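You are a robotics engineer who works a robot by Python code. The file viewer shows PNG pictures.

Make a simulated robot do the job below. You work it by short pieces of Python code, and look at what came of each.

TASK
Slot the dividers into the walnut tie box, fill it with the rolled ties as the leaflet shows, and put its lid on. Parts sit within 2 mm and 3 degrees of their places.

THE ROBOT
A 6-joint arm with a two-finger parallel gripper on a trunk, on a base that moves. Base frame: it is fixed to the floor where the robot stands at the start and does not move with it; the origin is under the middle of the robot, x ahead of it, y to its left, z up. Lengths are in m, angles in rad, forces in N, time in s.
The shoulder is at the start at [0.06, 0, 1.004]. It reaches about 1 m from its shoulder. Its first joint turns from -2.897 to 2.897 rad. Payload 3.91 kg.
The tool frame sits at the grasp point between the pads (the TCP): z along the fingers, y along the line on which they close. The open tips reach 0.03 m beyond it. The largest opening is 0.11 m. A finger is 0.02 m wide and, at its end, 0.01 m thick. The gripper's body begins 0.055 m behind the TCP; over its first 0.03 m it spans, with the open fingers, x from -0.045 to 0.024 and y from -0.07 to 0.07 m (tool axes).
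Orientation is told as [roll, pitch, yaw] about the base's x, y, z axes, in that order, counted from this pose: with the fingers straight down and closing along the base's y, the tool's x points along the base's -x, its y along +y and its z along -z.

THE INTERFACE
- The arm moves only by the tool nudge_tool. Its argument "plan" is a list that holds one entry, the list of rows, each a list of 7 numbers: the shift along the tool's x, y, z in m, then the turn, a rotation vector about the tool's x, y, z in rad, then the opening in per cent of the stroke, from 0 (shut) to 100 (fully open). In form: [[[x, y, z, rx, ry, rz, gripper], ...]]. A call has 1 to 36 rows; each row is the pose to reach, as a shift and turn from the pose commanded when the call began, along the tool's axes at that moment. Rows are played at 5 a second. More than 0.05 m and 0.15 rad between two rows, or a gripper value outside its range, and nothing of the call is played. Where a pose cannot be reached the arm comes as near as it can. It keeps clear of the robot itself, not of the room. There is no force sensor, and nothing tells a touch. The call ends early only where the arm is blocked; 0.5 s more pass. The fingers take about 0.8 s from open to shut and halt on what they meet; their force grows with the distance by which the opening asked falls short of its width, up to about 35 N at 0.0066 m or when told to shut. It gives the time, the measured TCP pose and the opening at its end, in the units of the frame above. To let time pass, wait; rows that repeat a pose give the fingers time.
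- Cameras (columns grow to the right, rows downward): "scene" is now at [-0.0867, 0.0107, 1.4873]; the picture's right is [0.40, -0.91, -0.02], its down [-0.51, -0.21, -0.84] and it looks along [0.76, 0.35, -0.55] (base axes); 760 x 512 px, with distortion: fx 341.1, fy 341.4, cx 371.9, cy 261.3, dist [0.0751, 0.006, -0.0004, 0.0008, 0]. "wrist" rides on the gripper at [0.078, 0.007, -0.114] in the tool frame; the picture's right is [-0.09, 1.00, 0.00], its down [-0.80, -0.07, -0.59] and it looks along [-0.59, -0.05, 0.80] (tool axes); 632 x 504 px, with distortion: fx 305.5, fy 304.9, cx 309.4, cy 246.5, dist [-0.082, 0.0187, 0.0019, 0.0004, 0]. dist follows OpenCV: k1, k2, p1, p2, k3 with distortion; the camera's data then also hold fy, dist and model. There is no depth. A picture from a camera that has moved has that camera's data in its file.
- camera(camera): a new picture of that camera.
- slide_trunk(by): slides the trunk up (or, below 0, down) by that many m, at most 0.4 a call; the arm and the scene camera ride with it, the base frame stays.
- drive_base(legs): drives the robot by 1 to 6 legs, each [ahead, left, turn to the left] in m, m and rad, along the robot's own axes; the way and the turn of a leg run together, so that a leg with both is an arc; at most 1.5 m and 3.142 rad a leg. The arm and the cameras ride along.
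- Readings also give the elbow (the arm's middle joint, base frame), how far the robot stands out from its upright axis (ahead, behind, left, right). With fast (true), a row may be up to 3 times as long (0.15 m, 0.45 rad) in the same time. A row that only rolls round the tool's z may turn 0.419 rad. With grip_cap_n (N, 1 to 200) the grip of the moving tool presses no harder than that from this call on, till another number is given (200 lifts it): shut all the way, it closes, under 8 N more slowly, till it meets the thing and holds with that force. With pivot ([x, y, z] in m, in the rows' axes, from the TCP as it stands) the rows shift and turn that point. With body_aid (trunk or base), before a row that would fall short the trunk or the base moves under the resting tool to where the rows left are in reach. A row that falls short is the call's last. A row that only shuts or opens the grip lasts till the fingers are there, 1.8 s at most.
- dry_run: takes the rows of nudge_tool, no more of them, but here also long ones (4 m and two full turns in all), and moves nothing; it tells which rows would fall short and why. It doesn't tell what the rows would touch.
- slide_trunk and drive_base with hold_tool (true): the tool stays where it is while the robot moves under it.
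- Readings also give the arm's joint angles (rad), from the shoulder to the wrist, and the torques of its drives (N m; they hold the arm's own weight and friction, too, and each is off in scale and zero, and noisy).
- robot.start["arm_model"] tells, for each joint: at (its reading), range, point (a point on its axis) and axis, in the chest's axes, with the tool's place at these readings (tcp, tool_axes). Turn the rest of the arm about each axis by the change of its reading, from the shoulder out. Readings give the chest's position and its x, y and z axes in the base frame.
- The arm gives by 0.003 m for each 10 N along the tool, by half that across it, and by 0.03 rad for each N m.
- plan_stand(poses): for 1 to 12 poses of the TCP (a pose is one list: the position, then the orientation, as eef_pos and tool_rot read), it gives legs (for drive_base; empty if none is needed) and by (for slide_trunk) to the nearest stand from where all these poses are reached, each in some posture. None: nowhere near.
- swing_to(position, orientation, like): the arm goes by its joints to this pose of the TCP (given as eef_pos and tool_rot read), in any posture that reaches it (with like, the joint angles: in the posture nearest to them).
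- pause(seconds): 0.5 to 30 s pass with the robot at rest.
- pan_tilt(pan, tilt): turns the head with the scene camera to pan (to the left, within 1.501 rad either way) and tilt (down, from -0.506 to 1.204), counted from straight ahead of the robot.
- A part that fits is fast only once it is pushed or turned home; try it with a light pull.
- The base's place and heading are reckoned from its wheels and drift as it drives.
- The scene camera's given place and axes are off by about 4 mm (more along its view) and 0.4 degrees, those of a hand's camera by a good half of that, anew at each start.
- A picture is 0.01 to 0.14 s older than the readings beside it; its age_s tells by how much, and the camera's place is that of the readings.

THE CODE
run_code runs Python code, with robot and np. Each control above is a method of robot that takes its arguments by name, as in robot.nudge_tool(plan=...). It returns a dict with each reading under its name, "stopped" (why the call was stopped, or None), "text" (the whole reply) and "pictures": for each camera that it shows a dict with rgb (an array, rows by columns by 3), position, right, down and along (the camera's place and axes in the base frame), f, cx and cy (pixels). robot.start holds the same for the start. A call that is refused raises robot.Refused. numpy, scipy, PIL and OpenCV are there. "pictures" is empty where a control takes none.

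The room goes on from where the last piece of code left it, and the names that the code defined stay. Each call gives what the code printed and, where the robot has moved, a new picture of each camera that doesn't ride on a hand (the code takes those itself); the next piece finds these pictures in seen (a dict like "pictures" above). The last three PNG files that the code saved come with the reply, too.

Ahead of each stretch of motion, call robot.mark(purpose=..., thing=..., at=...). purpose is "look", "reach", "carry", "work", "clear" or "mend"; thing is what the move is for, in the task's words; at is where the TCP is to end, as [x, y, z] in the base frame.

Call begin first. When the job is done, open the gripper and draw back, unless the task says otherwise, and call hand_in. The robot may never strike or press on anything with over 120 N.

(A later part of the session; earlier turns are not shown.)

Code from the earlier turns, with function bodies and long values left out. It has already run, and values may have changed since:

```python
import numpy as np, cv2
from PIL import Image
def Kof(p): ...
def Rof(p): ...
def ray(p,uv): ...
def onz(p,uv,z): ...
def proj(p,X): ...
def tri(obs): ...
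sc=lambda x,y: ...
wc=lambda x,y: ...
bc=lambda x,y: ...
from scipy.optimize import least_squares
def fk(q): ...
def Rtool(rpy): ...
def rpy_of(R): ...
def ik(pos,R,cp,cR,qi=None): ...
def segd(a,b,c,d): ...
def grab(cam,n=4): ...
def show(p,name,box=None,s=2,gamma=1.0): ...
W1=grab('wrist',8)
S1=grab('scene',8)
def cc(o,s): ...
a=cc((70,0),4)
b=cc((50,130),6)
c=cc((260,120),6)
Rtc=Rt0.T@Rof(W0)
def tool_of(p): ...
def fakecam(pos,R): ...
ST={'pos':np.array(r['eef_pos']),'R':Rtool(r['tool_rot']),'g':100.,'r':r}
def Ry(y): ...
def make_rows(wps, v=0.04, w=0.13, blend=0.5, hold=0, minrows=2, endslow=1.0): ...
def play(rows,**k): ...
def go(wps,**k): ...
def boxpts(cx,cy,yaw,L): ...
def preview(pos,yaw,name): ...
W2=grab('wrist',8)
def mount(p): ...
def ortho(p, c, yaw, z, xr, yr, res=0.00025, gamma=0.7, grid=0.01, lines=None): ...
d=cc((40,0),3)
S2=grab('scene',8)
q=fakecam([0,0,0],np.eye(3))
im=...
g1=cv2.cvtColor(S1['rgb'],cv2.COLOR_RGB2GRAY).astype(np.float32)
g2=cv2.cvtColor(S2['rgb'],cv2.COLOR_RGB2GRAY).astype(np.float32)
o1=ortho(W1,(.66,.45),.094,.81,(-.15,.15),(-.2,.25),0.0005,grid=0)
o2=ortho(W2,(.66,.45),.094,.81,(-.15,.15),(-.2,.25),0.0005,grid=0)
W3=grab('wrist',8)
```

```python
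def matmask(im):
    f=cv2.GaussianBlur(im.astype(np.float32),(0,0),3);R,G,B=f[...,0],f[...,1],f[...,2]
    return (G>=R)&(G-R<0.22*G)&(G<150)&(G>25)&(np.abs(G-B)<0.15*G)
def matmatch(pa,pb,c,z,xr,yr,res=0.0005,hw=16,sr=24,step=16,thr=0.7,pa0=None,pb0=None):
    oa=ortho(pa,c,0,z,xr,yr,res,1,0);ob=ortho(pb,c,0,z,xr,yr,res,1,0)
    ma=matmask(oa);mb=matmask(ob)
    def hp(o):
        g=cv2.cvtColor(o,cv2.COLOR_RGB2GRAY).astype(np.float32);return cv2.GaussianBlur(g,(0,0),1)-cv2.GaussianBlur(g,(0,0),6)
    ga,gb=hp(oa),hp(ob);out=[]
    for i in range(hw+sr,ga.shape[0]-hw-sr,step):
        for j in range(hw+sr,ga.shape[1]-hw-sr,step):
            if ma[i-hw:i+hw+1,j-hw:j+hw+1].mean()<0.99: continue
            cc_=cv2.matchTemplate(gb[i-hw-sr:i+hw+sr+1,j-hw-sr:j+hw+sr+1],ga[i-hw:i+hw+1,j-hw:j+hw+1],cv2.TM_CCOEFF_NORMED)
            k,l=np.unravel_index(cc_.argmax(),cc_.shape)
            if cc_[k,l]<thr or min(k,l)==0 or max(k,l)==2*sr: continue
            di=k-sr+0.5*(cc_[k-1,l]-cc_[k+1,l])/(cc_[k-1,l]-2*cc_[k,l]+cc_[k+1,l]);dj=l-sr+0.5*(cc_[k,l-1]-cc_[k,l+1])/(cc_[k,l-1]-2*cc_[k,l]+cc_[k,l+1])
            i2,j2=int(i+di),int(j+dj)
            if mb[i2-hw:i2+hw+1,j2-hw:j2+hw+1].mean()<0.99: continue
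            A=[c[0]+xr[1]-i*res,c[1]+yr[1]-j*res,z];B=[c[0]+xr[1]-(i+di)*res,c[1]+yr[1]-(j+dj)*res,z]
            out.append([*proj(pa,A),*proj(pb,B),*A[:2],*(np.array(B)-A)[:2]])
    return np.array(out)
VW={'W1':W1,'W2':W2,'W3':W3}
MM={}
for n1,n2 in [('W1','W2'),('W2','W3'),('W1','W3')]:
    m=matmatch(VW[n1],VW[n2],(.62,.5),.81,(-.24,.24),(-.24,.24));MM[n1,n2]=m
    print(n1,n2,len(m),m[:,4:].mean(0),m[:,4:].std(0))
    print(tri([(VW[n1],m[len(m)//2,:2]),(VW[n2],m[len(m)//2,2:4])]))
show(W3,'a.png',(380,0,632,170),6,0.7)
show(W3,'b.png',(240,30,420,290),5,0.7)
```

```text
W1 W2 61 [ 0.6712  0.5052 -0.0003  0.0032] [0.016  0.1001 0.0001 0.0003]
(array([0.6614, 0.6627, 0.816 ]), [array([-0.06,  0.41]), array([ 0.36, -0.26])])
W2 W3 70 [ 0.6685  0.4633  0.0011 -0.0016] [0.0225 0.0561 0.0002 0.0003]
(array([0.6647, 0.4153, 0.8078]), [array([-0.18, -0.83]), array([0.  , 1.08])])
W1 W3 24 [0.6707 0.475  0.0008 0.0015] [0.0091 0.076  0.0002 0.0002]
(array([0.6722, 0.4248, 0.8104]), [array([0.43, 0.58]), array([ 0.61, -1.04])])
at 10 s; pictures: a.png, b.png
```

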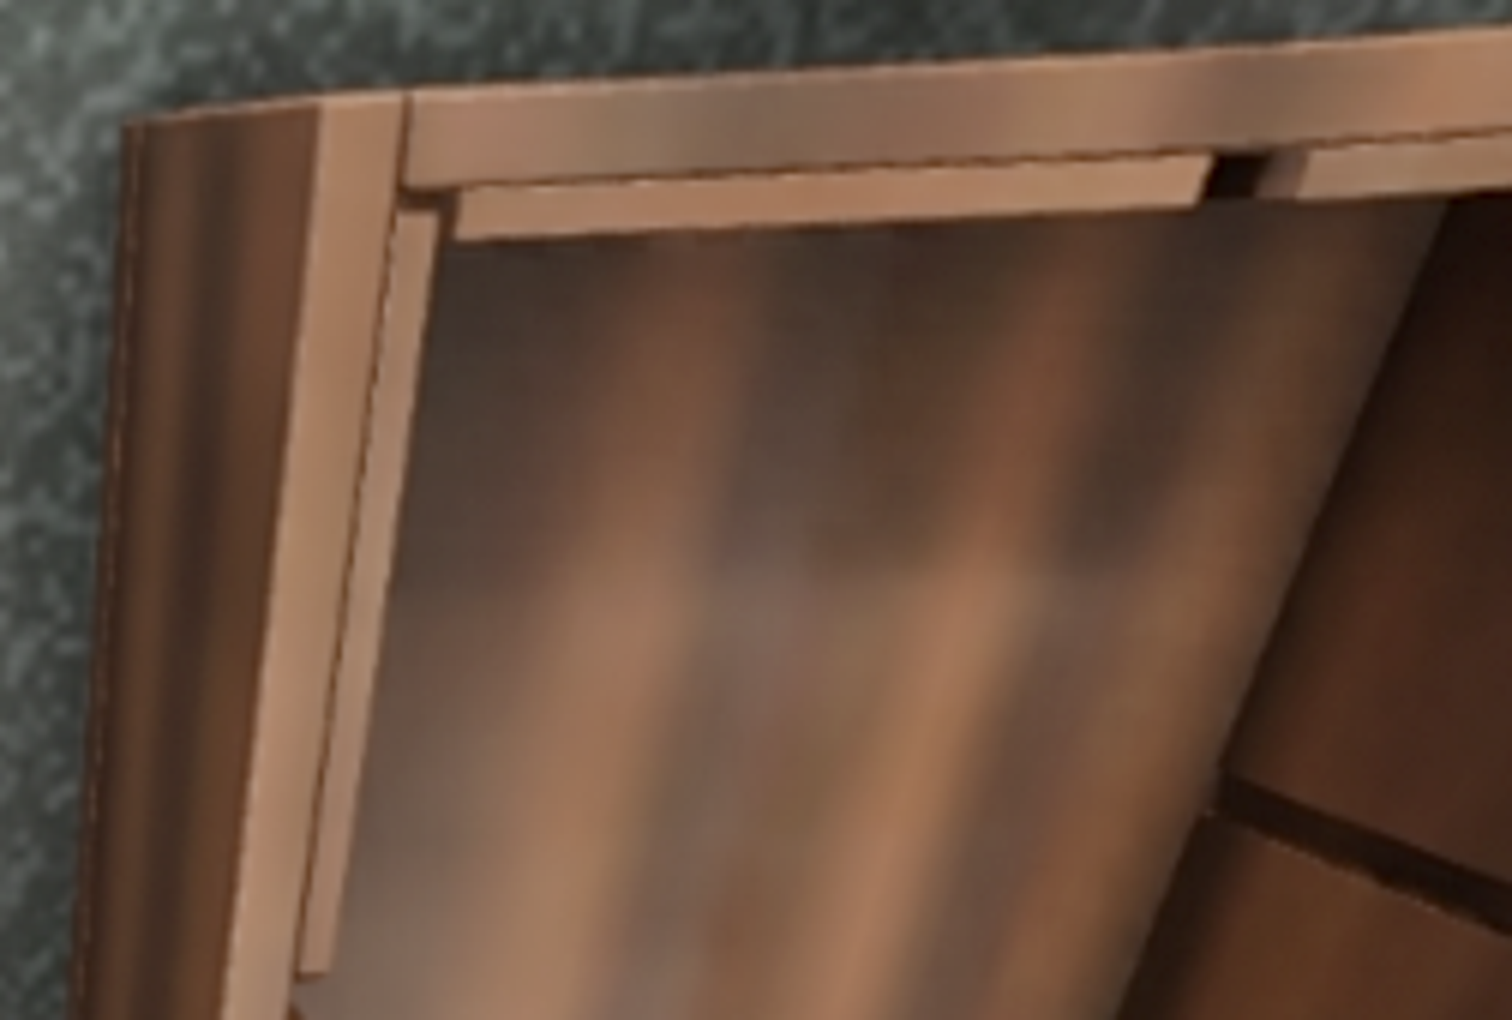

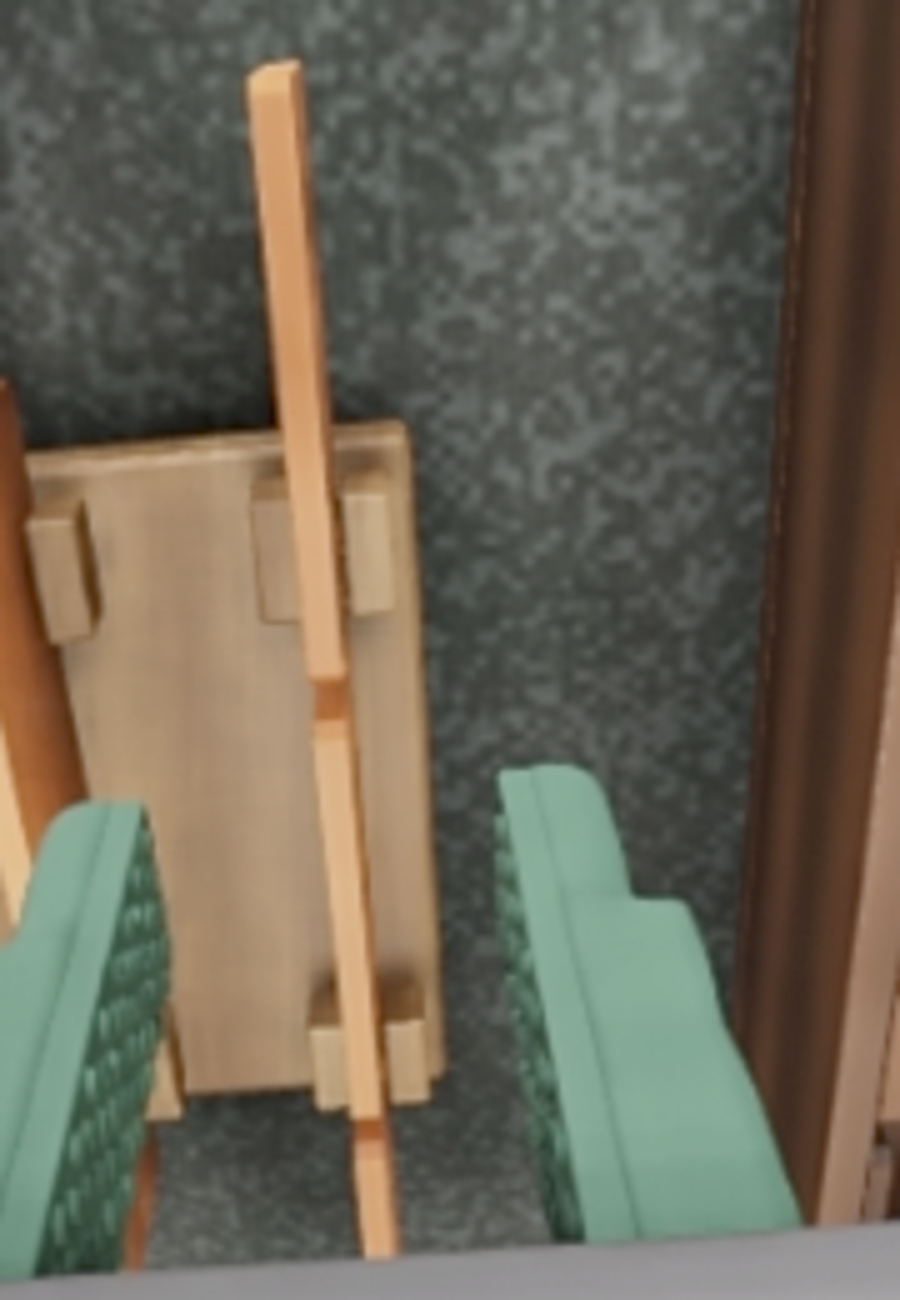

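```python
from scipy.ndimage import map_coordinates
def pj(cam,X):
    o,M,p=cam;cm=(np.atleast_2d(X)-o)@M;x=cm[:,0]/cm[:,2];y=cm[:,1]/cm[:,2]
    k1,k2,p1,p2,k3=p['dist'];r2=x*x+y*y;k=1+k1*r2+k2*r2*r2
    return np.c_[p['f']*(x*k+2*p1*x*y+p2*(r2+2*x*x))+p['cx'],p['fy']*(y*k+p1*(r2+2*y*y)+2*p2*x*y)+p['cy']]
def nrm(p,uv):
    n=cv2.undistortPointsIter(np.array(uv,float).reshape(-1,1,2),Kof(p),np.array(p['dist'],float),None,None,(3,50,1e-9)).reshape(-1,2);return np.c_[n,np.ones(len(n))]
def expm(v): return cv2.Rodrigues(np.array(v,float))[0]
def aspic(cam):
    q=dict(cam[2]);q['position']=cam[0];q['right'],q['down'],q['along']=cam[1].T;return q
def Rz(y): c_,s_=np.cos(y),np.sin(y);return np.array([[c_,-s_,0],[s_,c_,0],[0,0,1]])
PAR=dict(he=np.zeros(6),se=np.zeros(6),box=np.array([.522,.526,.094]),zr=np.array([.878]),A=np.array([.089]),B=np.array([.129]),a=np.array([.077]),b=np.array([.117]),zl=np.array([.877]),zf=np.array([.818]),zm=np.array([.81]),pit=np.array([.04]),gw=np.array([.0042]))
VW['S1']=S1
for n in VW: PAR['v'+n]=np.zeros(6);VW[n]['M']=Rof(VW[n])
def camof(P,n):
    p=VW[n];h=P['he'] if n[0]=='W' else P['se'];v=P['v'+n]
    M=p['M'];o=np.array(p['position'])+M@h[:3]+v[:3]
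    return o,expm(v[3:])@M@expm(h[3:]),p
def bw(P,L): return np.atleast_2d(np.array(L,float))@Rz(P['box'][2]).T+[P['box'][0],P['box'][1],0]
def boxedges(P):
    A,B,a_,b_,zr,zl,zf,pit,gw=[P[k][0] for k in('A','B','a','b','zr','zl','zf','pit','gw')];E={}
    for s in(1,-1):
        E['ox',s]=([s*A,-B+.004,zr],[s*A,B-.004,zr]);E['oy',s]=([-A+.004,s*B,zr],[A-.004,s*B,zr])
        for k,(y0,y1) in enumerate([(-b_+.006,-pit-.008),(-pit+.008,pit-.008),(pit+.008,b_-.006)]):
            E['ix',s,k]=([s*a_,y0,zl],[s*a_,y1,zl]);E['fx',s,k]=([s*a_,y0,zf],[s*a_,y1,zf])
        for k in(1,-1):
            E['iy',s,k]=([k*.008,s*b_,zl],[k*(a_-.006),s*b_,zl]);E['fy',s,k]=([k*.008,s*b_,zf],[k*(a_-.006),s*b_,zf])
            E['gl',s,k]=([k*gw,s*(b_+.0012),zl],[k*gw,s*(b_+.0032),zl])
            for m in(1,-1): E['gs',s,k,m]=([s*(a_+.0012),k*pit+m*gw,zl],[s*(a_+.0032),k*pit+m*gw,zl])
    return {k:bw(P,v) for k,v in E.items()}
e=cc((380,0),6);f24=cc((0,0),2.4)
MP=[('W1',(1,-1,'zr'),a(73,393)),('W2',(1,-1,'zr'),d(551,88)),('W3',(1,-1,'zr'),e(320,96)),('S1',(1,-1,'zr'),c(714,888)),('W1',(1,1,'zr'),a(957,822)),('W2',(1,1,'zr'),d(704,849)),('S1',(1,1,'zr'),c(125,833)),('W1',(-1,1,'zr'),a(1330,253)),('W3',(-1,1,'zr'),f24(1356,757)),('W2',(-1,-1,'zr'),d(1274,22)),('S1',(-1,-1,'zr'),c(660,1216)),('W3',(1,-1,'zm'),e(122,128)),('S1',(-1,-1,'zm'),c(658,1336))]
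MN={k:(nrm(VW[k[0]],m[:,:2]),m[:,2:4]) for k,m in MM.items()}
EO=[]  # (view,edgekey,ray(N,3),weight)
SV=[0.0005,0.0015]
def resid(P,parts=False):
    C={n:camof(P,n) for n in VW};out={}
    out['prior']=np.r_[P['he'][:3]/.0025,P['he'][3:]/.004,P['se'][:3]/.005,P['se'][3:]/.007,(P['zl']-P['zr'])/.002,(P['zf']-.818)/.02,(P['a']-.077)/.02,(P['b']-.117)/.02,(P['pit']-.04)/.02,(P['gw']-.004)/.02]
    out['view']=np.concatenate([np.r_[P['v'+n][:3]/SV[0],P['v'+n][3:]/SV[1]] for n in VW])
    out['mp']=np.concatenate([(pj(C[n],bw(P,[s[0]*P['A'][0],s[1]*P['B'][0],P[s[2]][0]]))[0]-uv)/0.7 for n,s,uv in MP])
    L=[]
    for (n1,n2),(ra,ub) in MN.items():
        o,M,_=C[n1];dd=ra@M.T;X=o+dd*((P['zm'][0]-o[2])/dd[:,2])[:,None];L.append(((pj(C[n2],X)-ub)/0.3).ravel())
    out['mat']=np.concatenate(L)
    if EO:
        E=boxedges(P);L=[]
        for n,k,ra,wt in EO:
            o,M,p=C[n];N=np.cross(E[k][0]-o,E[k][1]-o)@M;L.append(ra@N/np.linalg.norm(N[:2])*p['f']*wt)
        out['edge']=np.concatenate(L)
    return out if parts else np.concatenate(list(out.values()))
def solve(P,keys=None,fn=None,loss='soft_l1'):
    fn=fn or resid;keys=keys or list(P);sz=np.cumsum([0]+[len(P[k]) for k in keys])
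    def un(x): Q=dict(P);Q.update({k:x[sz[i]:sz[i+1]] for i,k in enumerate(keys)});return Q
    s=least_squares(lambda x:fn(un(x)),np.concatenate([P[k] for k in keys]),x_scale=0.001,loss=loss,f_scale=1.5,diff_step=None)
    sd=np.sqrt(np.diag(np.linalg.pinv(s.jac.T@s.jac)))
    return un(s.x),{k:sd[sz[i]:sz[i+1]] for i,k in enumerate(keys)}
def rep(P,sd):
    for k in sd: print(k,(P[k]*1000).round(2),'+-',(sd[k]*1000).round(2))
PAR,sd=solve(PAR);rep(PAR,sd);print({k:round(float(np.sqrt((v**2).mean())),2) for k,v in resid(PAR,True).items()})
```

```text
he [ 1.76 -1.1  -0.2   0.26  0.25  1.4 ] +- [1.27 1.86 2.11 1.72 2.35 2.86]
se [-0.73  1.92 -6.54  1.26 -0.78  2.56] +- [3.79 4.1  5.38 4.97 4.55 5.57]
box [520.7  525.84  89.76] +- [1.2  1.17 3.54]
zr [880.48] +- [2.86]
A [88.24] +- [0.47]
B [128.09] +- [0.62]
a [77.] +- [20.]
b [117.] +- [20.]
zl [880.48] +- [3.49]
zf [818.] +- [20.]
zm [808.66] +- [2.96]
pit [40.] +- [20.]
gw [4.] +- [20.]
vW1 [ 0.02  0.13  0.2   0.61 -0.14 -0.44] +- [0.49 0.5  0.46 1.37 1.33 1.06]
vW2 [ 0.39 -0.51 -0.78 -0.76 -0.48 -0.83] +- [0.52 0.51 0.44 1.17 1.29 1.01]
vW3 [-0.35  0.32  0.36  0.23  0.22  1.22] +- [0.53 0.48 0.49 1.18 1.36 1.1 ]
vS1 [-0.05 -0.    0.02  0.12 -0.03 -0.05] +- [0.5  0.5  0.5  1.49 1.48 1.48]
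{'prior': 0.4, 'view': 0.55, 'mp': 0.67, 'mat': 0.2}
at 10 s; pictures: none, as the robot has not moved
```

```python
def occl(p,name):
    im=p['rgb'].astype(np.float32);m=np.zeros(im.shape[:2],np.uint8)
    if name[0]=='W':
        cv2.fillPoly(m,[np.array([[0,390],[60,340],[75,288],[520,265],[545,290],[548,335],[632,440],[632,504],[0,504]],np.int32)],1)
        f=cv2.GaussianBlur(im,(0,0),1);g=((f[...,1]>1.22*f[...,0]+2)&(f[...,1]>f[...,2])).astype(np.uint8);g[:170]=0
        g=cv2.morphologyEx(g,cv2.MORPH_OPEN,np.ones((3,3),np.uint8));m|=g
        m=cv2.dilate(m,np.ones((9,9),np.uint8))
    m[:3]=1;m[-3:]=1;m[:,:3]=1;m[:,-3:]=1
    if 'xm' in p: m|=p['xm']
    return m
def findedge(p,cam,seg,mask,sr=2.0,sp=3.0,pol=0,vis=None,thr=5,chan=None):
    if 'lin' not in p: p['lin']=cv2.GaussianBlur(p['rgb'].astype(np.float32),(0,0),0.6)
    seg=np.array(seg);cm=(seg-cam[0])@cam[1]
    if cm[:,2].min()<0.02: return np.zeros((0,2))
    ln=np.linalg.norm(seg[1]-seg[0])/cm[:,2].mean()*p['f'];n=max(2,int(ln/sp))
    X=seg[0]+(seg[1]-seg[0])*np.linspace(0,1,n)[:,None];cmx=(X-cam[0])@cam[1]
    uv=pj(cam,X);tg=pj(cam,X+(seg[1]-seg[0])*1e-3)-uv;tg/=np.linalg.norm(tg,axis=1)[:,None];nm=np.c_[-tg[:,1],tg[:,0]]
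    ts=np.arange(-sr-.5,sr+.51,0.1);out=[]
    for i in range(n):
        u,v=uv[i]
        if np.abs(cmx[i,:2]/cmx[i,2]).max()>1.3 or not(0<=u<mask.shape[1]-1 and 0<=v<mask.shape[0]-1) or mask[int(round(v)),int(round(u))]: continue
        if vis is not None and not vis(X[i]): continue
        pr=0
        for k in(-1,0,1):
            q=uv[i]+tg[i]*k*0.7+nm[i]*ts[:,None]
            pr=pr+cv2.remap(p['lin'],q[None,:,0].astype(np.float32),q[None,:,1].astype(np.float32),cv2.INTER_CUBIC)[0]/3
        g=pr[10:]-pr[:-10]
        g=np.linalg.norm(g,axis=1) if chan is None else (g@np.array(chan))*(pol if pol else 1)
        if chan is not None and pol==0: g=np.abs(g)
        j=g.argmax()
        if j==0 or j==len(g)-1 or g[j]<thr: continue
        lo,hi=max(0,j-6),min(len(g),j+7);w_=np.maximum(g[lo:hi]-0.8*g[j],0)
        out.append(uv[i]+nm[i]*(ts[5:-5][lo:hi]@w_/w_.sum()))
    return np.array(out).reshape(-1,2)
def measure_box(P,n,sr=2.0,skip=()):
    cam=camof(P,n);p=VW[n];m=occl(p,n);out=[]
    def visf(X):
        Y=X+(cam[0]-X)*(P['zl'][0]-X[2])/(cam[0][2]-X[2]);l=(Y-[*P['box'][:2],0])@Rz(P['box'][2])
        return abs(l[0])<P['a'][0]-.003 and abs(l[1])<P['b'][0]-.003
    for k,seg in boxedges(P).items():
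        if k[0] in skip: continue
        uv=findedge(p,cam,seg,m,sr,vis=visf if k[0][0]=='f' else None,thr=12 if k[0][0]!='f' else 6)
        if len(uv): out.append((n,k,nrm(p,uv),{'f':1/1.2,'g':1/0.6}.get(k[0][0],1/0.6),uv))
    return out
def overlay(P,n,name=None,box=None,s=2.4,extra=(),pts=None,gamma=0.75):
    cam=camof(P,n);p=VW[n];box=box or (0,0,632,320)
    im=(255*(p['rgb'][box[1]:box[3],box[0]:box[2]]/255.)**gamma).astype(np.uint8);im=cv2.resize(im,None,fx=s,fy=s,interpolation=cv2.INTER_CUBIC)
    T=lambda uv:(((uv-box[:2]+.5)*s-.5)*16).round().astype(np.int32)
    for col,segs in (((0,255,255),list(boxedges(P).values())),((255,255,0),list(extra))):
      for seg in segs:
        seg=np.array(seg);X=seg[0]+(seg[1]-seg[0])*np.linspace(0,1,12)[:,None];cm=(X-cam[0])@cam[1]
        ok=(cm[:,2]>0.02)&(np.abs(cm[:,:2]/cm[:,2:]).max(1)<1.3)
        if ok.sum()>1: cv2.polylines(im,[T(pj(cam,X[ok]))],False,col,1,cv2.LINE_AA,4)
    if pts is not None:
        for q in T(np.array(pts)): cv2.circle(im,tuple(map(int,q)),20,(255,0,0),-1,cv2.LINE_AA,4)
    if name: Image.fromarray(im).save(name)
    return im
PAR['a']=np.array([PAR['A'][0]-.012]);PAR['b']=np.array([PAR['B'][0]-.012]);PAR['zf']=np.array([.822])
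S1['xm']=np.zeros((512,760),np.uint8);cv2.fillPoly(S1['xm'],[np.array([[0,0],[230,130],[268,275],[292,345],[0,400]],np.int32)],1)
for it,sr in enumerate((2.5,1.5,1.2)):
    ME=sum([measure_box(PAR,n,sr if n[0]=='W' else 1.0,() if n[0]=='W' else ('gs','gl','ix','iy','fx','fy')) for n in VW],[])
    EO=[x[:4] for x in ME];PAR,sd=solve(PAR)
rep(PAR,sd);print({k:round(float(np.sqrt((v**2).mean())),2) for k,v in resid(PAR,True).items()})
for n,fn in zip(('W1','W2','W3'),'abc'): overlay(PAR,n,fn+'.png',pts=np.vstack([x[4] for x in ME if x[0]==n]))
```

```text
he [ 1.44 -0.67 -0.93 -1.81  1.03  1.97] +- [1.05 1.76 2.02 1.08 2.06 2.6 ]
se [-2.93  3.36 -1.62  4.7   0.96 -0.03] +- [3.49 3.56 3.57 4.02 4.1  3.51]
box [520.64 526.15  89.29] +- [1.01 0.99 3.14]
zr [881.85] +- [2.7]
A [88.54] +- [0.35]
B [128.31] +- [0.51]
a [76.75] +- [0.3]
b [116.26] +- [0.46]
zl [881.93] +- [2.7]
zf [817.89] +- [2.83]
zm [809.94] +- [2.84]
pit [39.63] +- [0.19]
gw [4.68] +- [0.08]
vW1 [ 0.02  0.1   0.78  0.86  1.12 -0.02] +- [0.49 0.5  0.57 1.07 1.18 0.91]
vW2 [ 0.52 -0.56 -1.01 -0.3  -0.94 -0.59] +- [0.52 0.5  0.44 1.01 1.03 0.9 ]
vW3 [-0.5   0.37  0.07  0.99 -0.09  0.49] +- [0.56 0.49 0.44 1.07 0.99 0.91]
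vS1 [-0.04  0.02 -0.01  0.01 -0.2  -0.03] +- [0.5  0.5  0.5  1.48 1.49 1.48]
{'prior': 0.37, 'view': 0.72, 'mp': 1.12, 'mat': 0.2, 'edge': 0.34}
at 10 s; pictures: a.png, b.png, c.png
```

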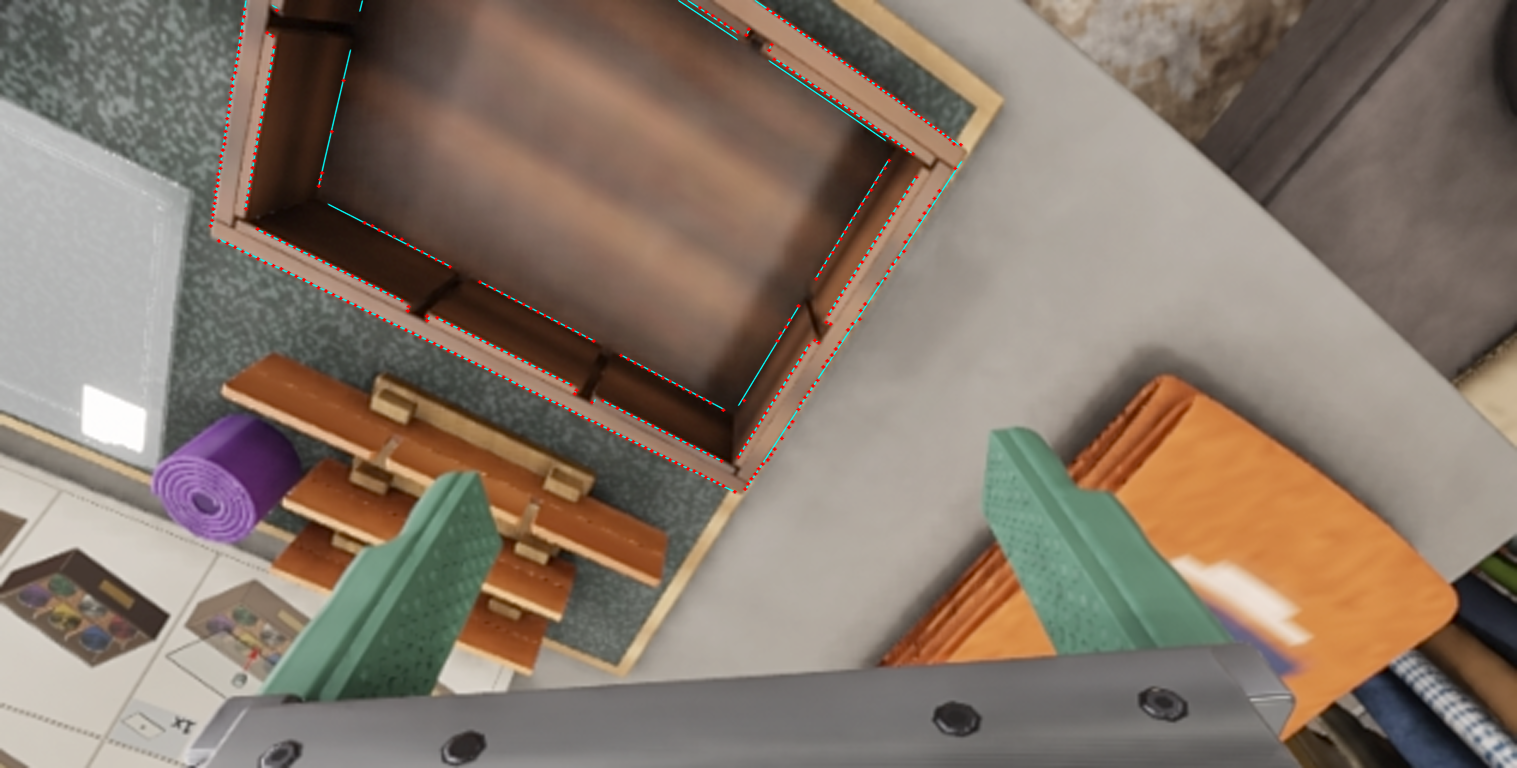

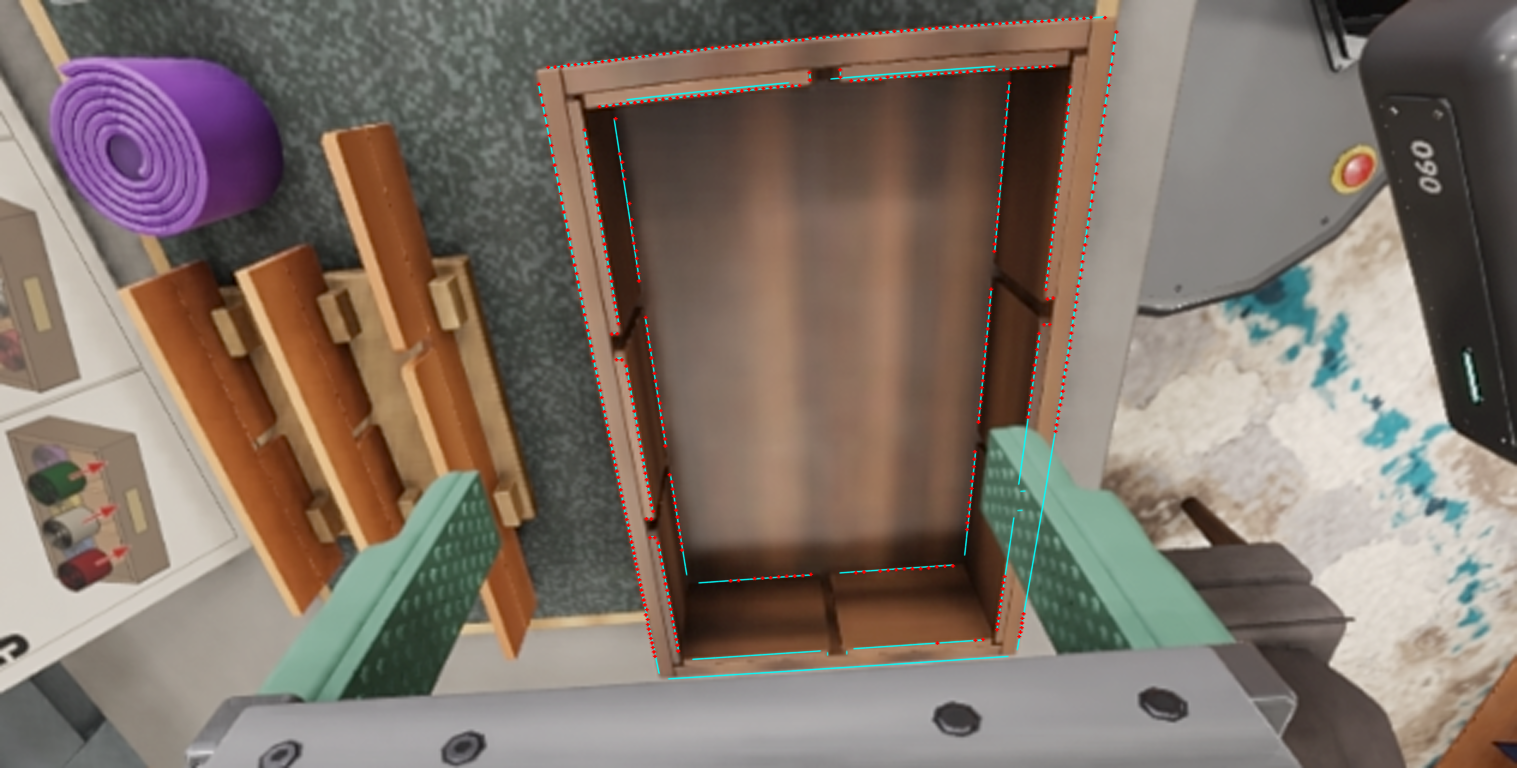

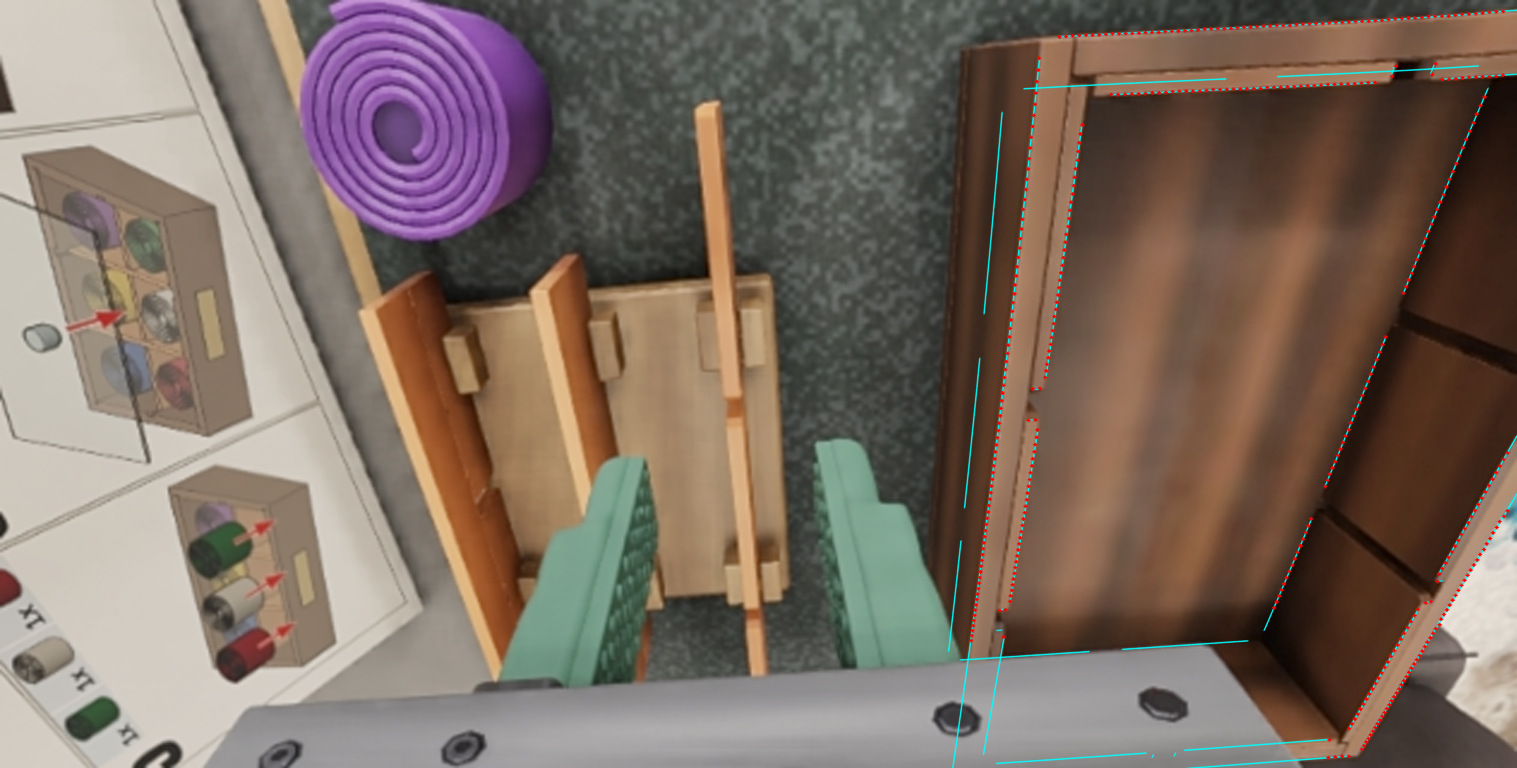

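```python
CP={n:aspic(camof(PAR,n)) for n in VW}
g5=cc((240,30),5)
for n,obs in [('LR top far',[('W1',b(254,207)),('W2',d(282,170)),('W3',g5(246,78))]),('LL top far',[('W1',b(1344,688)),('W2',d(512,823))]),('LR bot near',[('W1',b(385,103)),('W2',d(369,154)),('W3',g5(299,58))]),('LL bot near',[('W1',b(1368,553)),('W2',d(551,755))]),
  ('S1R top far',[('W1',b(405,484)),('W2',d(173,342)),('W3',f24(529,291))]),('S2R top far',[('W1',b(375,650)),('W2',d(28,364)),('W3',f24(359,314))]),('S2L top far',[('W1',b(1027,908)),('W2',d(247,771))]),('S1R bot near',[('W1',b(513,367)),('W2',d(266,305)),('W3',f24(577,254))])]:
    X,er=tri([(CP[k],uv) for k,uv in obs]);print(n,X,(X-[*PAR['box'][:2],0])@Rz(PAR['box'][2]),er)
ims=[ortho(CP[n],PAR['box'][:2],PAR['box'][2],.872,(.14,.20),(-.13,.15),0.0002,0.9) for n in('W1','W2','W3')]
Image.fromarray(np.vstack(ims)).save('a.png')
```

```text
LR top far [0.6988 0.423  0.8711] [ 0.1683 -0.1187  0.8711] [array([-0.04, -0.39]), array([-0.52, -0.14]), array([-0.03,  0.68])]
LL top far [0.6793 0.6609 0.8682] [0.1701 0.1201 0.8682] [array([ 0.04, -0.22]), array([-0.2 ,  0.15])]
LR bot near [0.6941 0.4223 0.8225] [ 0.1635 -0.1189  0.8225] [array([-0.24, -0.51]), array([-0.28, -0.11]), array([-0.31,  0.93])]
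LL bot near [0.6717 0.6584 0.8242] [0.1623 0.1182 0.8242] [array([-0.06,  0.36]), array([ 0.32, -0.23])]
S1R top far [0.7451 0.4662 0.8724] [ 0.2182 -0.0797  0.8724] [array([0.03, 0.12]), array([-0.01, -0.36]), array([0.12, 0.29])]
S2R top far [0.7949 0.4714 0.8716] [ 0.2683 -0.079   0.8716] [array([0.04, 0.15]), array([-0.03,  0.15]), array([ 0.23, -0.45])]
S2L top far [0.7804 0.6299 0.8722] [0.268  0.0802 0.8722] [array([-0.02,  0.09]), array([ 0.11, -0.07])]
S1R bot near [0.741  0.4661 0.8234] [ 0.2142 -0.0795  0.8234] [array([ 0.07, -0.1 ]), array([-0.26,  0.06]), array([ 0.11, -0.05])]
at 10 s; pictures: a.png
```

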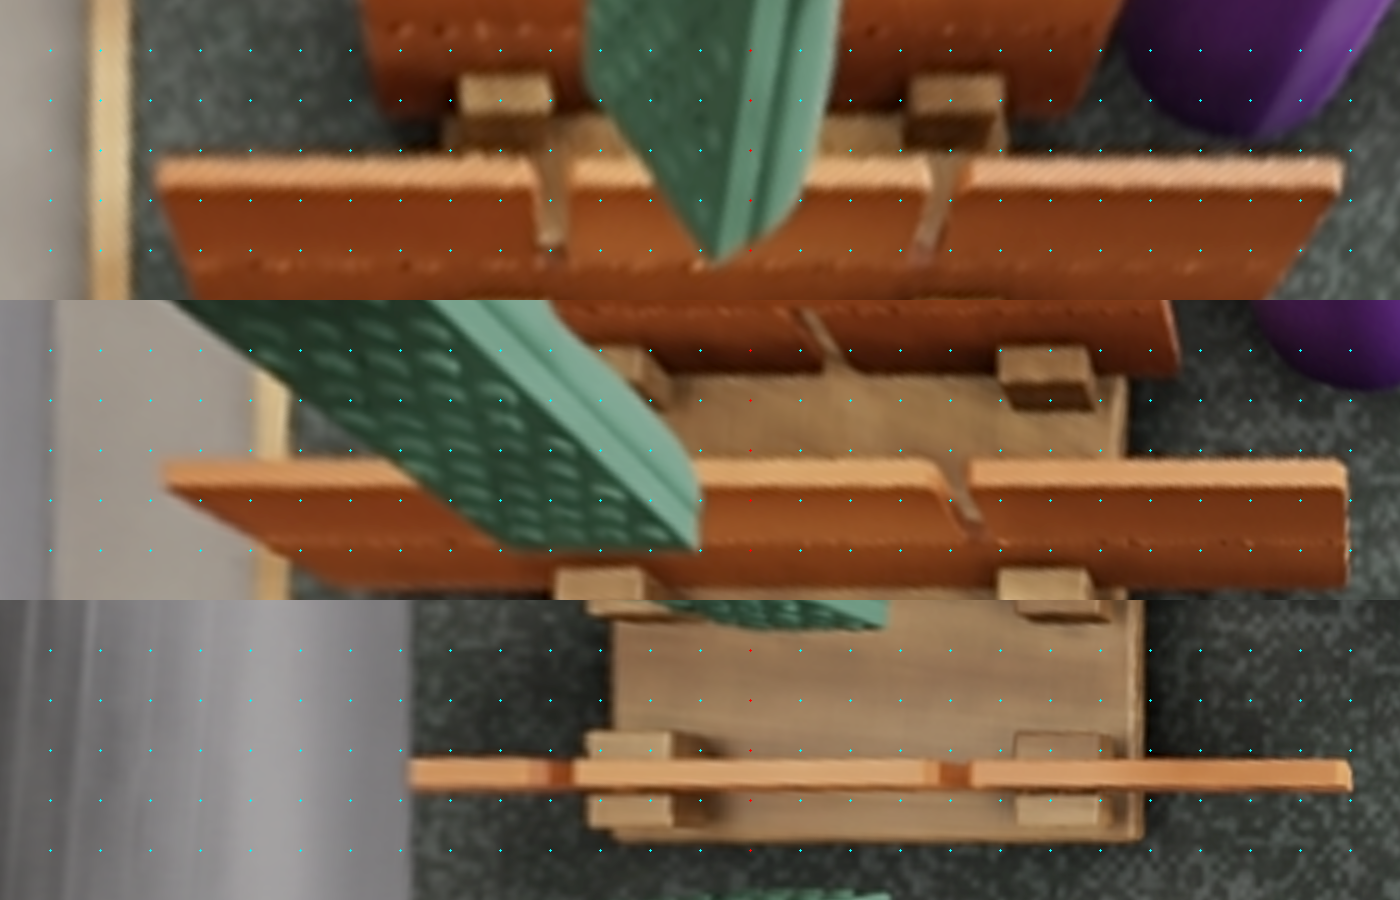

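```python
W1['st']={'pos':np.array([0.5167,0.6031,1.0893]),'R':Rtool([0.005,0.0,0.699])}
PAR['mt']=np.array([0.078,0.009,-0.114,0,0,0.]);PAR['fg']=np.array([0.01,0.03,0.0])
FO=[(.11,1,-1,(199.1,195.75)),(.11,-1,-1,(208.4,225.1)),(.11,1,1,(412.25,178.75)),(.11,-1,1,(408.4,210.9)),(.0352,1,-1,(267.8,190.0)),(.0352,1,1,(339.2,183.8))]
def mcam(P): return P['mt'][:3],Rtc@expm(P['mt'][3:]),W1
def toolof(P,n):
    o,M,_=camof(P,n);t,Rm,_=mcam(P);R=M@Rm.T;return o-R@t,R
resid0=resid
SE=[0.0006,0.002]
def resid(P,parts=False):
    out=resid0(P,True);mc=mcam(P);fw,fz,fo=P['fg']
    out['fing']=np.r_[np.concatenate([(pj(mc,[sx*fw,sy*(w_/2+fo),fz])[0]-uv)/0.5 for w_,sx,sy,uv in FO]),(P['fg']-[.01,.03,0])/[.0007,.0007,.0005]]
    out['nom']=(mc[0]-mc[1]@P['he'][:3]-[.078,.007,-.114])/.0003
    L=[]
    for n in VW:
        if n[0]=='W':
            t,R=toolof(P,n);st=VW[n]['st'];L.append(np.r_[(t-st['pos'])/SE[0],cv2.Rodrigues(R@st['R'].T)[0].ravel()/SE[1]])
    out['eef']=np.concatenate(L)
    return out if parts else np.concatenate(list(out.values()))
PAR,sd=solve(PAR);rep(PAR,sd);rr=resid(PAR,True);print({k:round(float(np.sqrt((v**2).mean())),2) for k,v in rr.items()});print(rr['fing'],rr['eef'].reshape(-1,6),rr['nom'])
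CP={n:aspic(camof(PAR,n)) for n in VW}
for n in('W1','W2','W3'):
    t,R=toolof(PAR,n);print(n,t,rpy_of(R))
ims=[ortho(CP[n],PAR['box'][:2],PAR['box'][2],PAR['zr'][0]-.010,(.14,.20),(-.13,.15),0.0002,0.9) for n in('W1','W2','W3')]
Image.fromarray(np.vstack(ims)).save('a.png')
```

```text
he [ 1.9   0.5  -0.75 -1.78  1.79  0.87] +- [0.39 0.53 0.99 1.09 1.52 1.73]
se [-3.54  2.03  0.11  4.69  0.2  -0.89] +- [3.3  3.12 2.7  3.84 4.07 3.11]
box [520.81 527.03  90.7 ] +- [0.4  0.45 1.94]
zr [883.4] +- [1.04]
A [88.24] +- [0.2]
B [127.9] +- [0.29]
a [76.49] +- [0.18]
b [115.89] +- [0.27]
zl [883.47] +- [1.04]
zf [819.64] +- [1.1]
zm [811.71] +- [1.12]
pit [39.51] +- [0.13]
gw [4.67] +- [0.08]
vW1 [-0.1  -0.1   0.76  0.67  1.46  0.02] +- [0.38 0.37 0.43 1.03 1.18 0.9 ]
vW2 [ 1.19 -0.33 -0.91 -0.18 -0.93 -0.5 ] +- [0.39 0.33 0.37 1.01 1.02 0.89]
vW3 [-0.27  0.74  0.4   1.2  -0.09  0.53] +- [0.41 0.39 0.38 1.08 0.98 0.9 ]
vS1 [-0.02  0.03 -0.02  0.01 -0.2   0.02] +- [0.5  0.5  0.5  1.48 1.49 1.47]
mt [  77.9     9.08 -114.8    -1.68    2.88   -2.47] +- [0.46 0.31 0.98 1.33 1.71 1.65]
fg [ 9.46 30.04  0.93] +- [0.16 0.68 0.25]
{'prior': 0.36, 'view': 0.85, 'mp': 1.12, 'mat': 0.2, 'edge': 0.34, 'fing': 0.69, 'nom': 0.41, 'eef': 0.64}
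[-0.3972  0.3627  0.469   1.1089 -0.4422 -0.1738  0.1429 -0.7007  0.4969
 -0.5158  0.1029  0.3169 -0.7746  0.0537  1.8525] [[-0.5301  0.0136  1.2685  0.1556 -0.99    0.2961]
 [ 0.5979 -0.1855 -1.1682 -0.2693  0.0864 -0.7283]
 [-0.7758 -0.2064 -0.8664 -0.3552  0.1436 -0.6645]] [0.0593 0.6304 0.3377]
W1 [0.5164 0.6031 1.0901] [ 0.004  -0.0017  0.6996]
W2 [0.5585 0.4874 1.0364] [ 0.0002 -0.0015  1.6625]
W3 [0.6881 0.495  0.9659] [0.0014 0.0027 1.6687]
at 10 s; pictures: a.png
```

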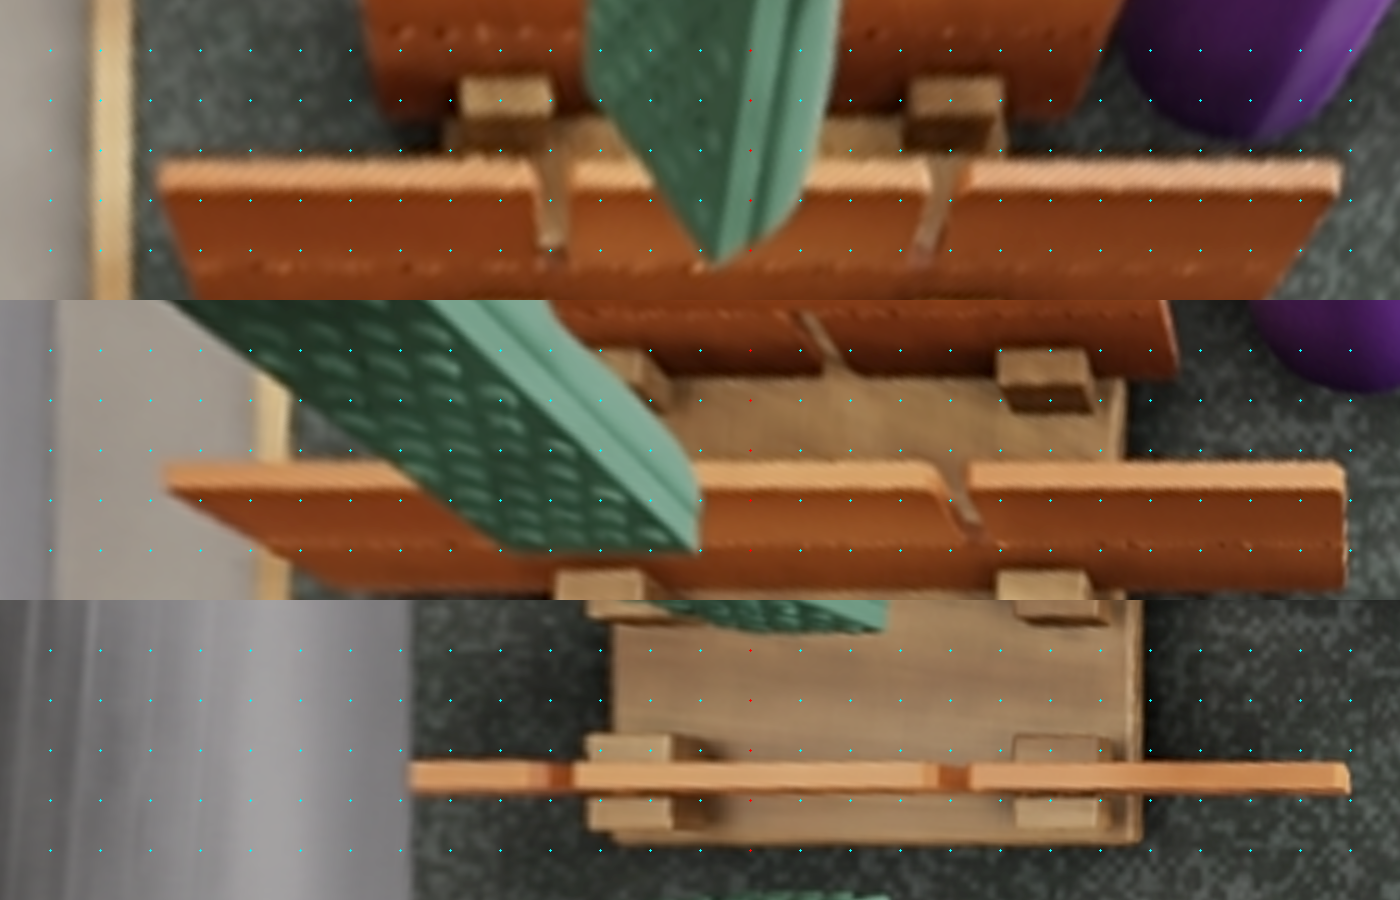

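```python
def tobox(X): return (np.array(X)-[*PAR['box'][:2],0])@Rz(PAR['box'][2])
def B2W(x,y,z): return bw(PAR,[x,y,z])[0]
def report(n):
    t,R=toolof(PAR,n);print(n,'tool in box',(tobox(t)*1000).round(2),'rpy(box axes) mrad',(rpy_of(Rz(-PAR['box'][2])@R)*1000).round(1));return t,R
def localize(n,srs=(3,1.5,1.2),skip=(),setst=True,nfr=6,xm=None,mat=None):
    global EO
    if n not in VW:
        p=grab('wrist',nfr);p['st']=dict(ST);p['M']=Rof(p);VW[n]=p;PAR['v'+n]=np.zeros(6)
    p=VW[n]
    if xm is not None: p['xm']=xm
    E=boxedges(PAR)
    def fn(P):
        o,M,_=camof(P,n);t,R=toolof(P,n);st=p['st']
        L=[P['v'+n][:3]/SV[0],P['v'+n][3:]/SV[1],(t-st['pos'])/SE[0],cv2.Rodrigues(R@st['R'].T)[0].ravel()/SE[1]]
        for _,k,ra,wt,_ in me:
            N=np.cross(E[k][0]-o,E[k][1]-o)@M;L.append(ra@N/np.linalg.norm(N[:2])*p['f']*wt)
        return np.concatenate(L)
    me=[];Q,sd=solve(PAR,['v'+n],fn);PAR.update(Q)
    for sr in srs:
        me=measure_box(PAR,n,sr,skip);Q,sd=solve(PAR,['v'+n],fn);PAR.update(Q)
    p['me']=me;rs=fn(PAR)
    print('v',(PAR['v'+n]*1000).round(2),'sd',(sd['v'+n]*1000).round(2),'n',len(rs)-12,'rms',np.sqrt((rs[12:]**2).mean()).round(2) if len(rs)>12 else None)
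    t,R=report(n);CP[n]=aspic(camof(PAR,n))
    if setst: ST.update(pos=t,R=R)
    return t,R
for n in ('W1','W2','W3'): VW[n]['me']=[x for x in ME if x[0]==n]
t,R=report('W3');ST.update(pos=t,R=R)
by=PAR['box'][2];RL=Ry(by+np.pi/2)
r=go([(B2W(.1646,-.0002,.925),RL,32),(B2W(.1646,-.0002,.8785),RL,32,0.025)],hold=1)
localize('W4')
overlay(PAR,'W4','a.png',pts=np.vstack([x[4] for x in VW['W4']['me']]))
```

```text
W3 tool in box [163.73 -47.08 965.88] rpy(box axes) mrad [   1.4    2.7 1578. ]
t 11.3 pos [0.6872, 0.544, 0.8778] rot [-0.005, 0.002, 1.66] w 0.0352 stopped None tq [1.07, -25.13, -0.53, -7.89, -0.76, 0.07, -0.04]
v [-0.17 -0.58 -0.12 -2.53 -0.74 -0.2 ] sd [0.16 0.25 0.26 0.95 0.94 0.74] n 157 rms 0.36
W4 tool in box [166.86   1.04 877.91] rpy(box axes) mrad [  -4.7    3.8 1569.5]
at 11 s; pictures: scene, a.png
```

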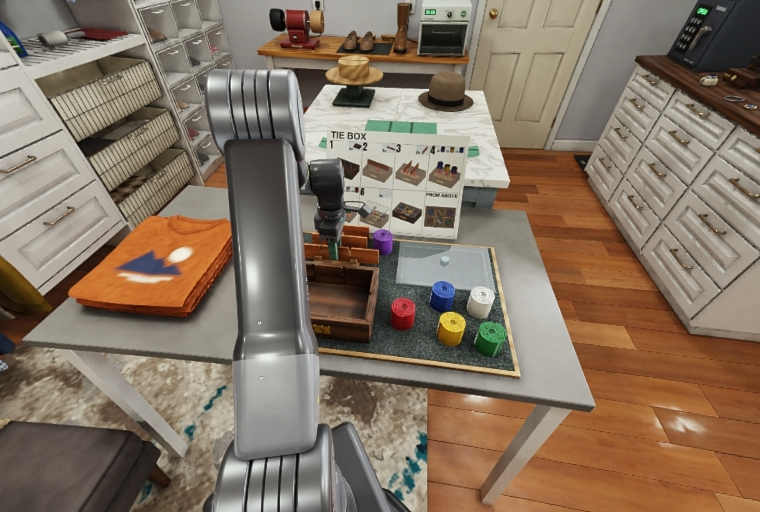

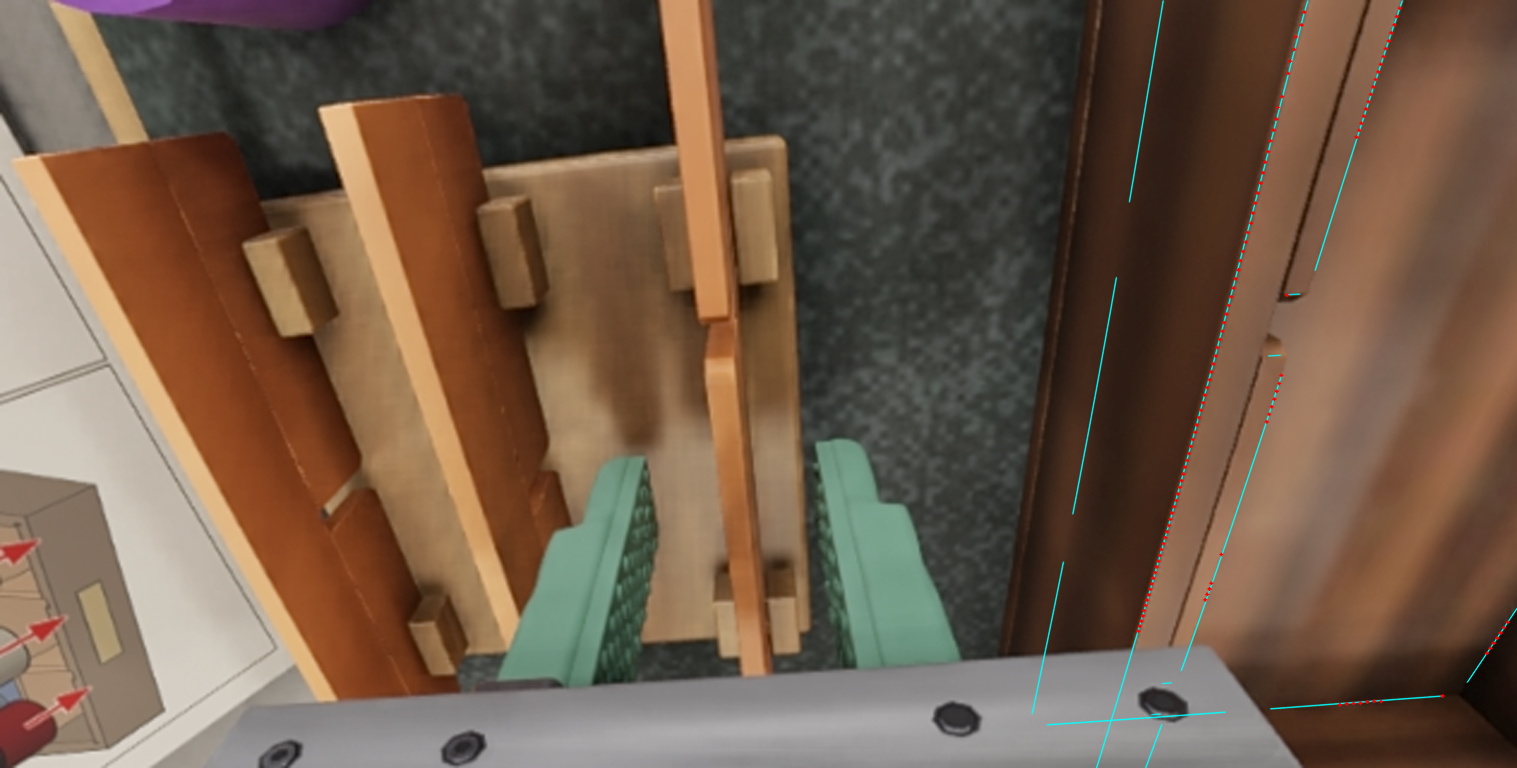

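```python
zt=PAR['zr'][0]-.010
ims=[ortho(CP[n],PAR['box'][:2],PAR['box'][2],zt,(.15,.18),(-.09,.05),0.0001,0.9) for n in('W2','W3','W4')]
ims+=[ortho(CP[n],PAR['box'][:2],PAR['box'][2],zt,(.205,.225),(-.09,.05),0.0001,0.9) for n in('W3','W4')]
Image.fromarray(np.vstack(ims)).save('a.png')
```

```text
at 11 s; pictures: a.png
```

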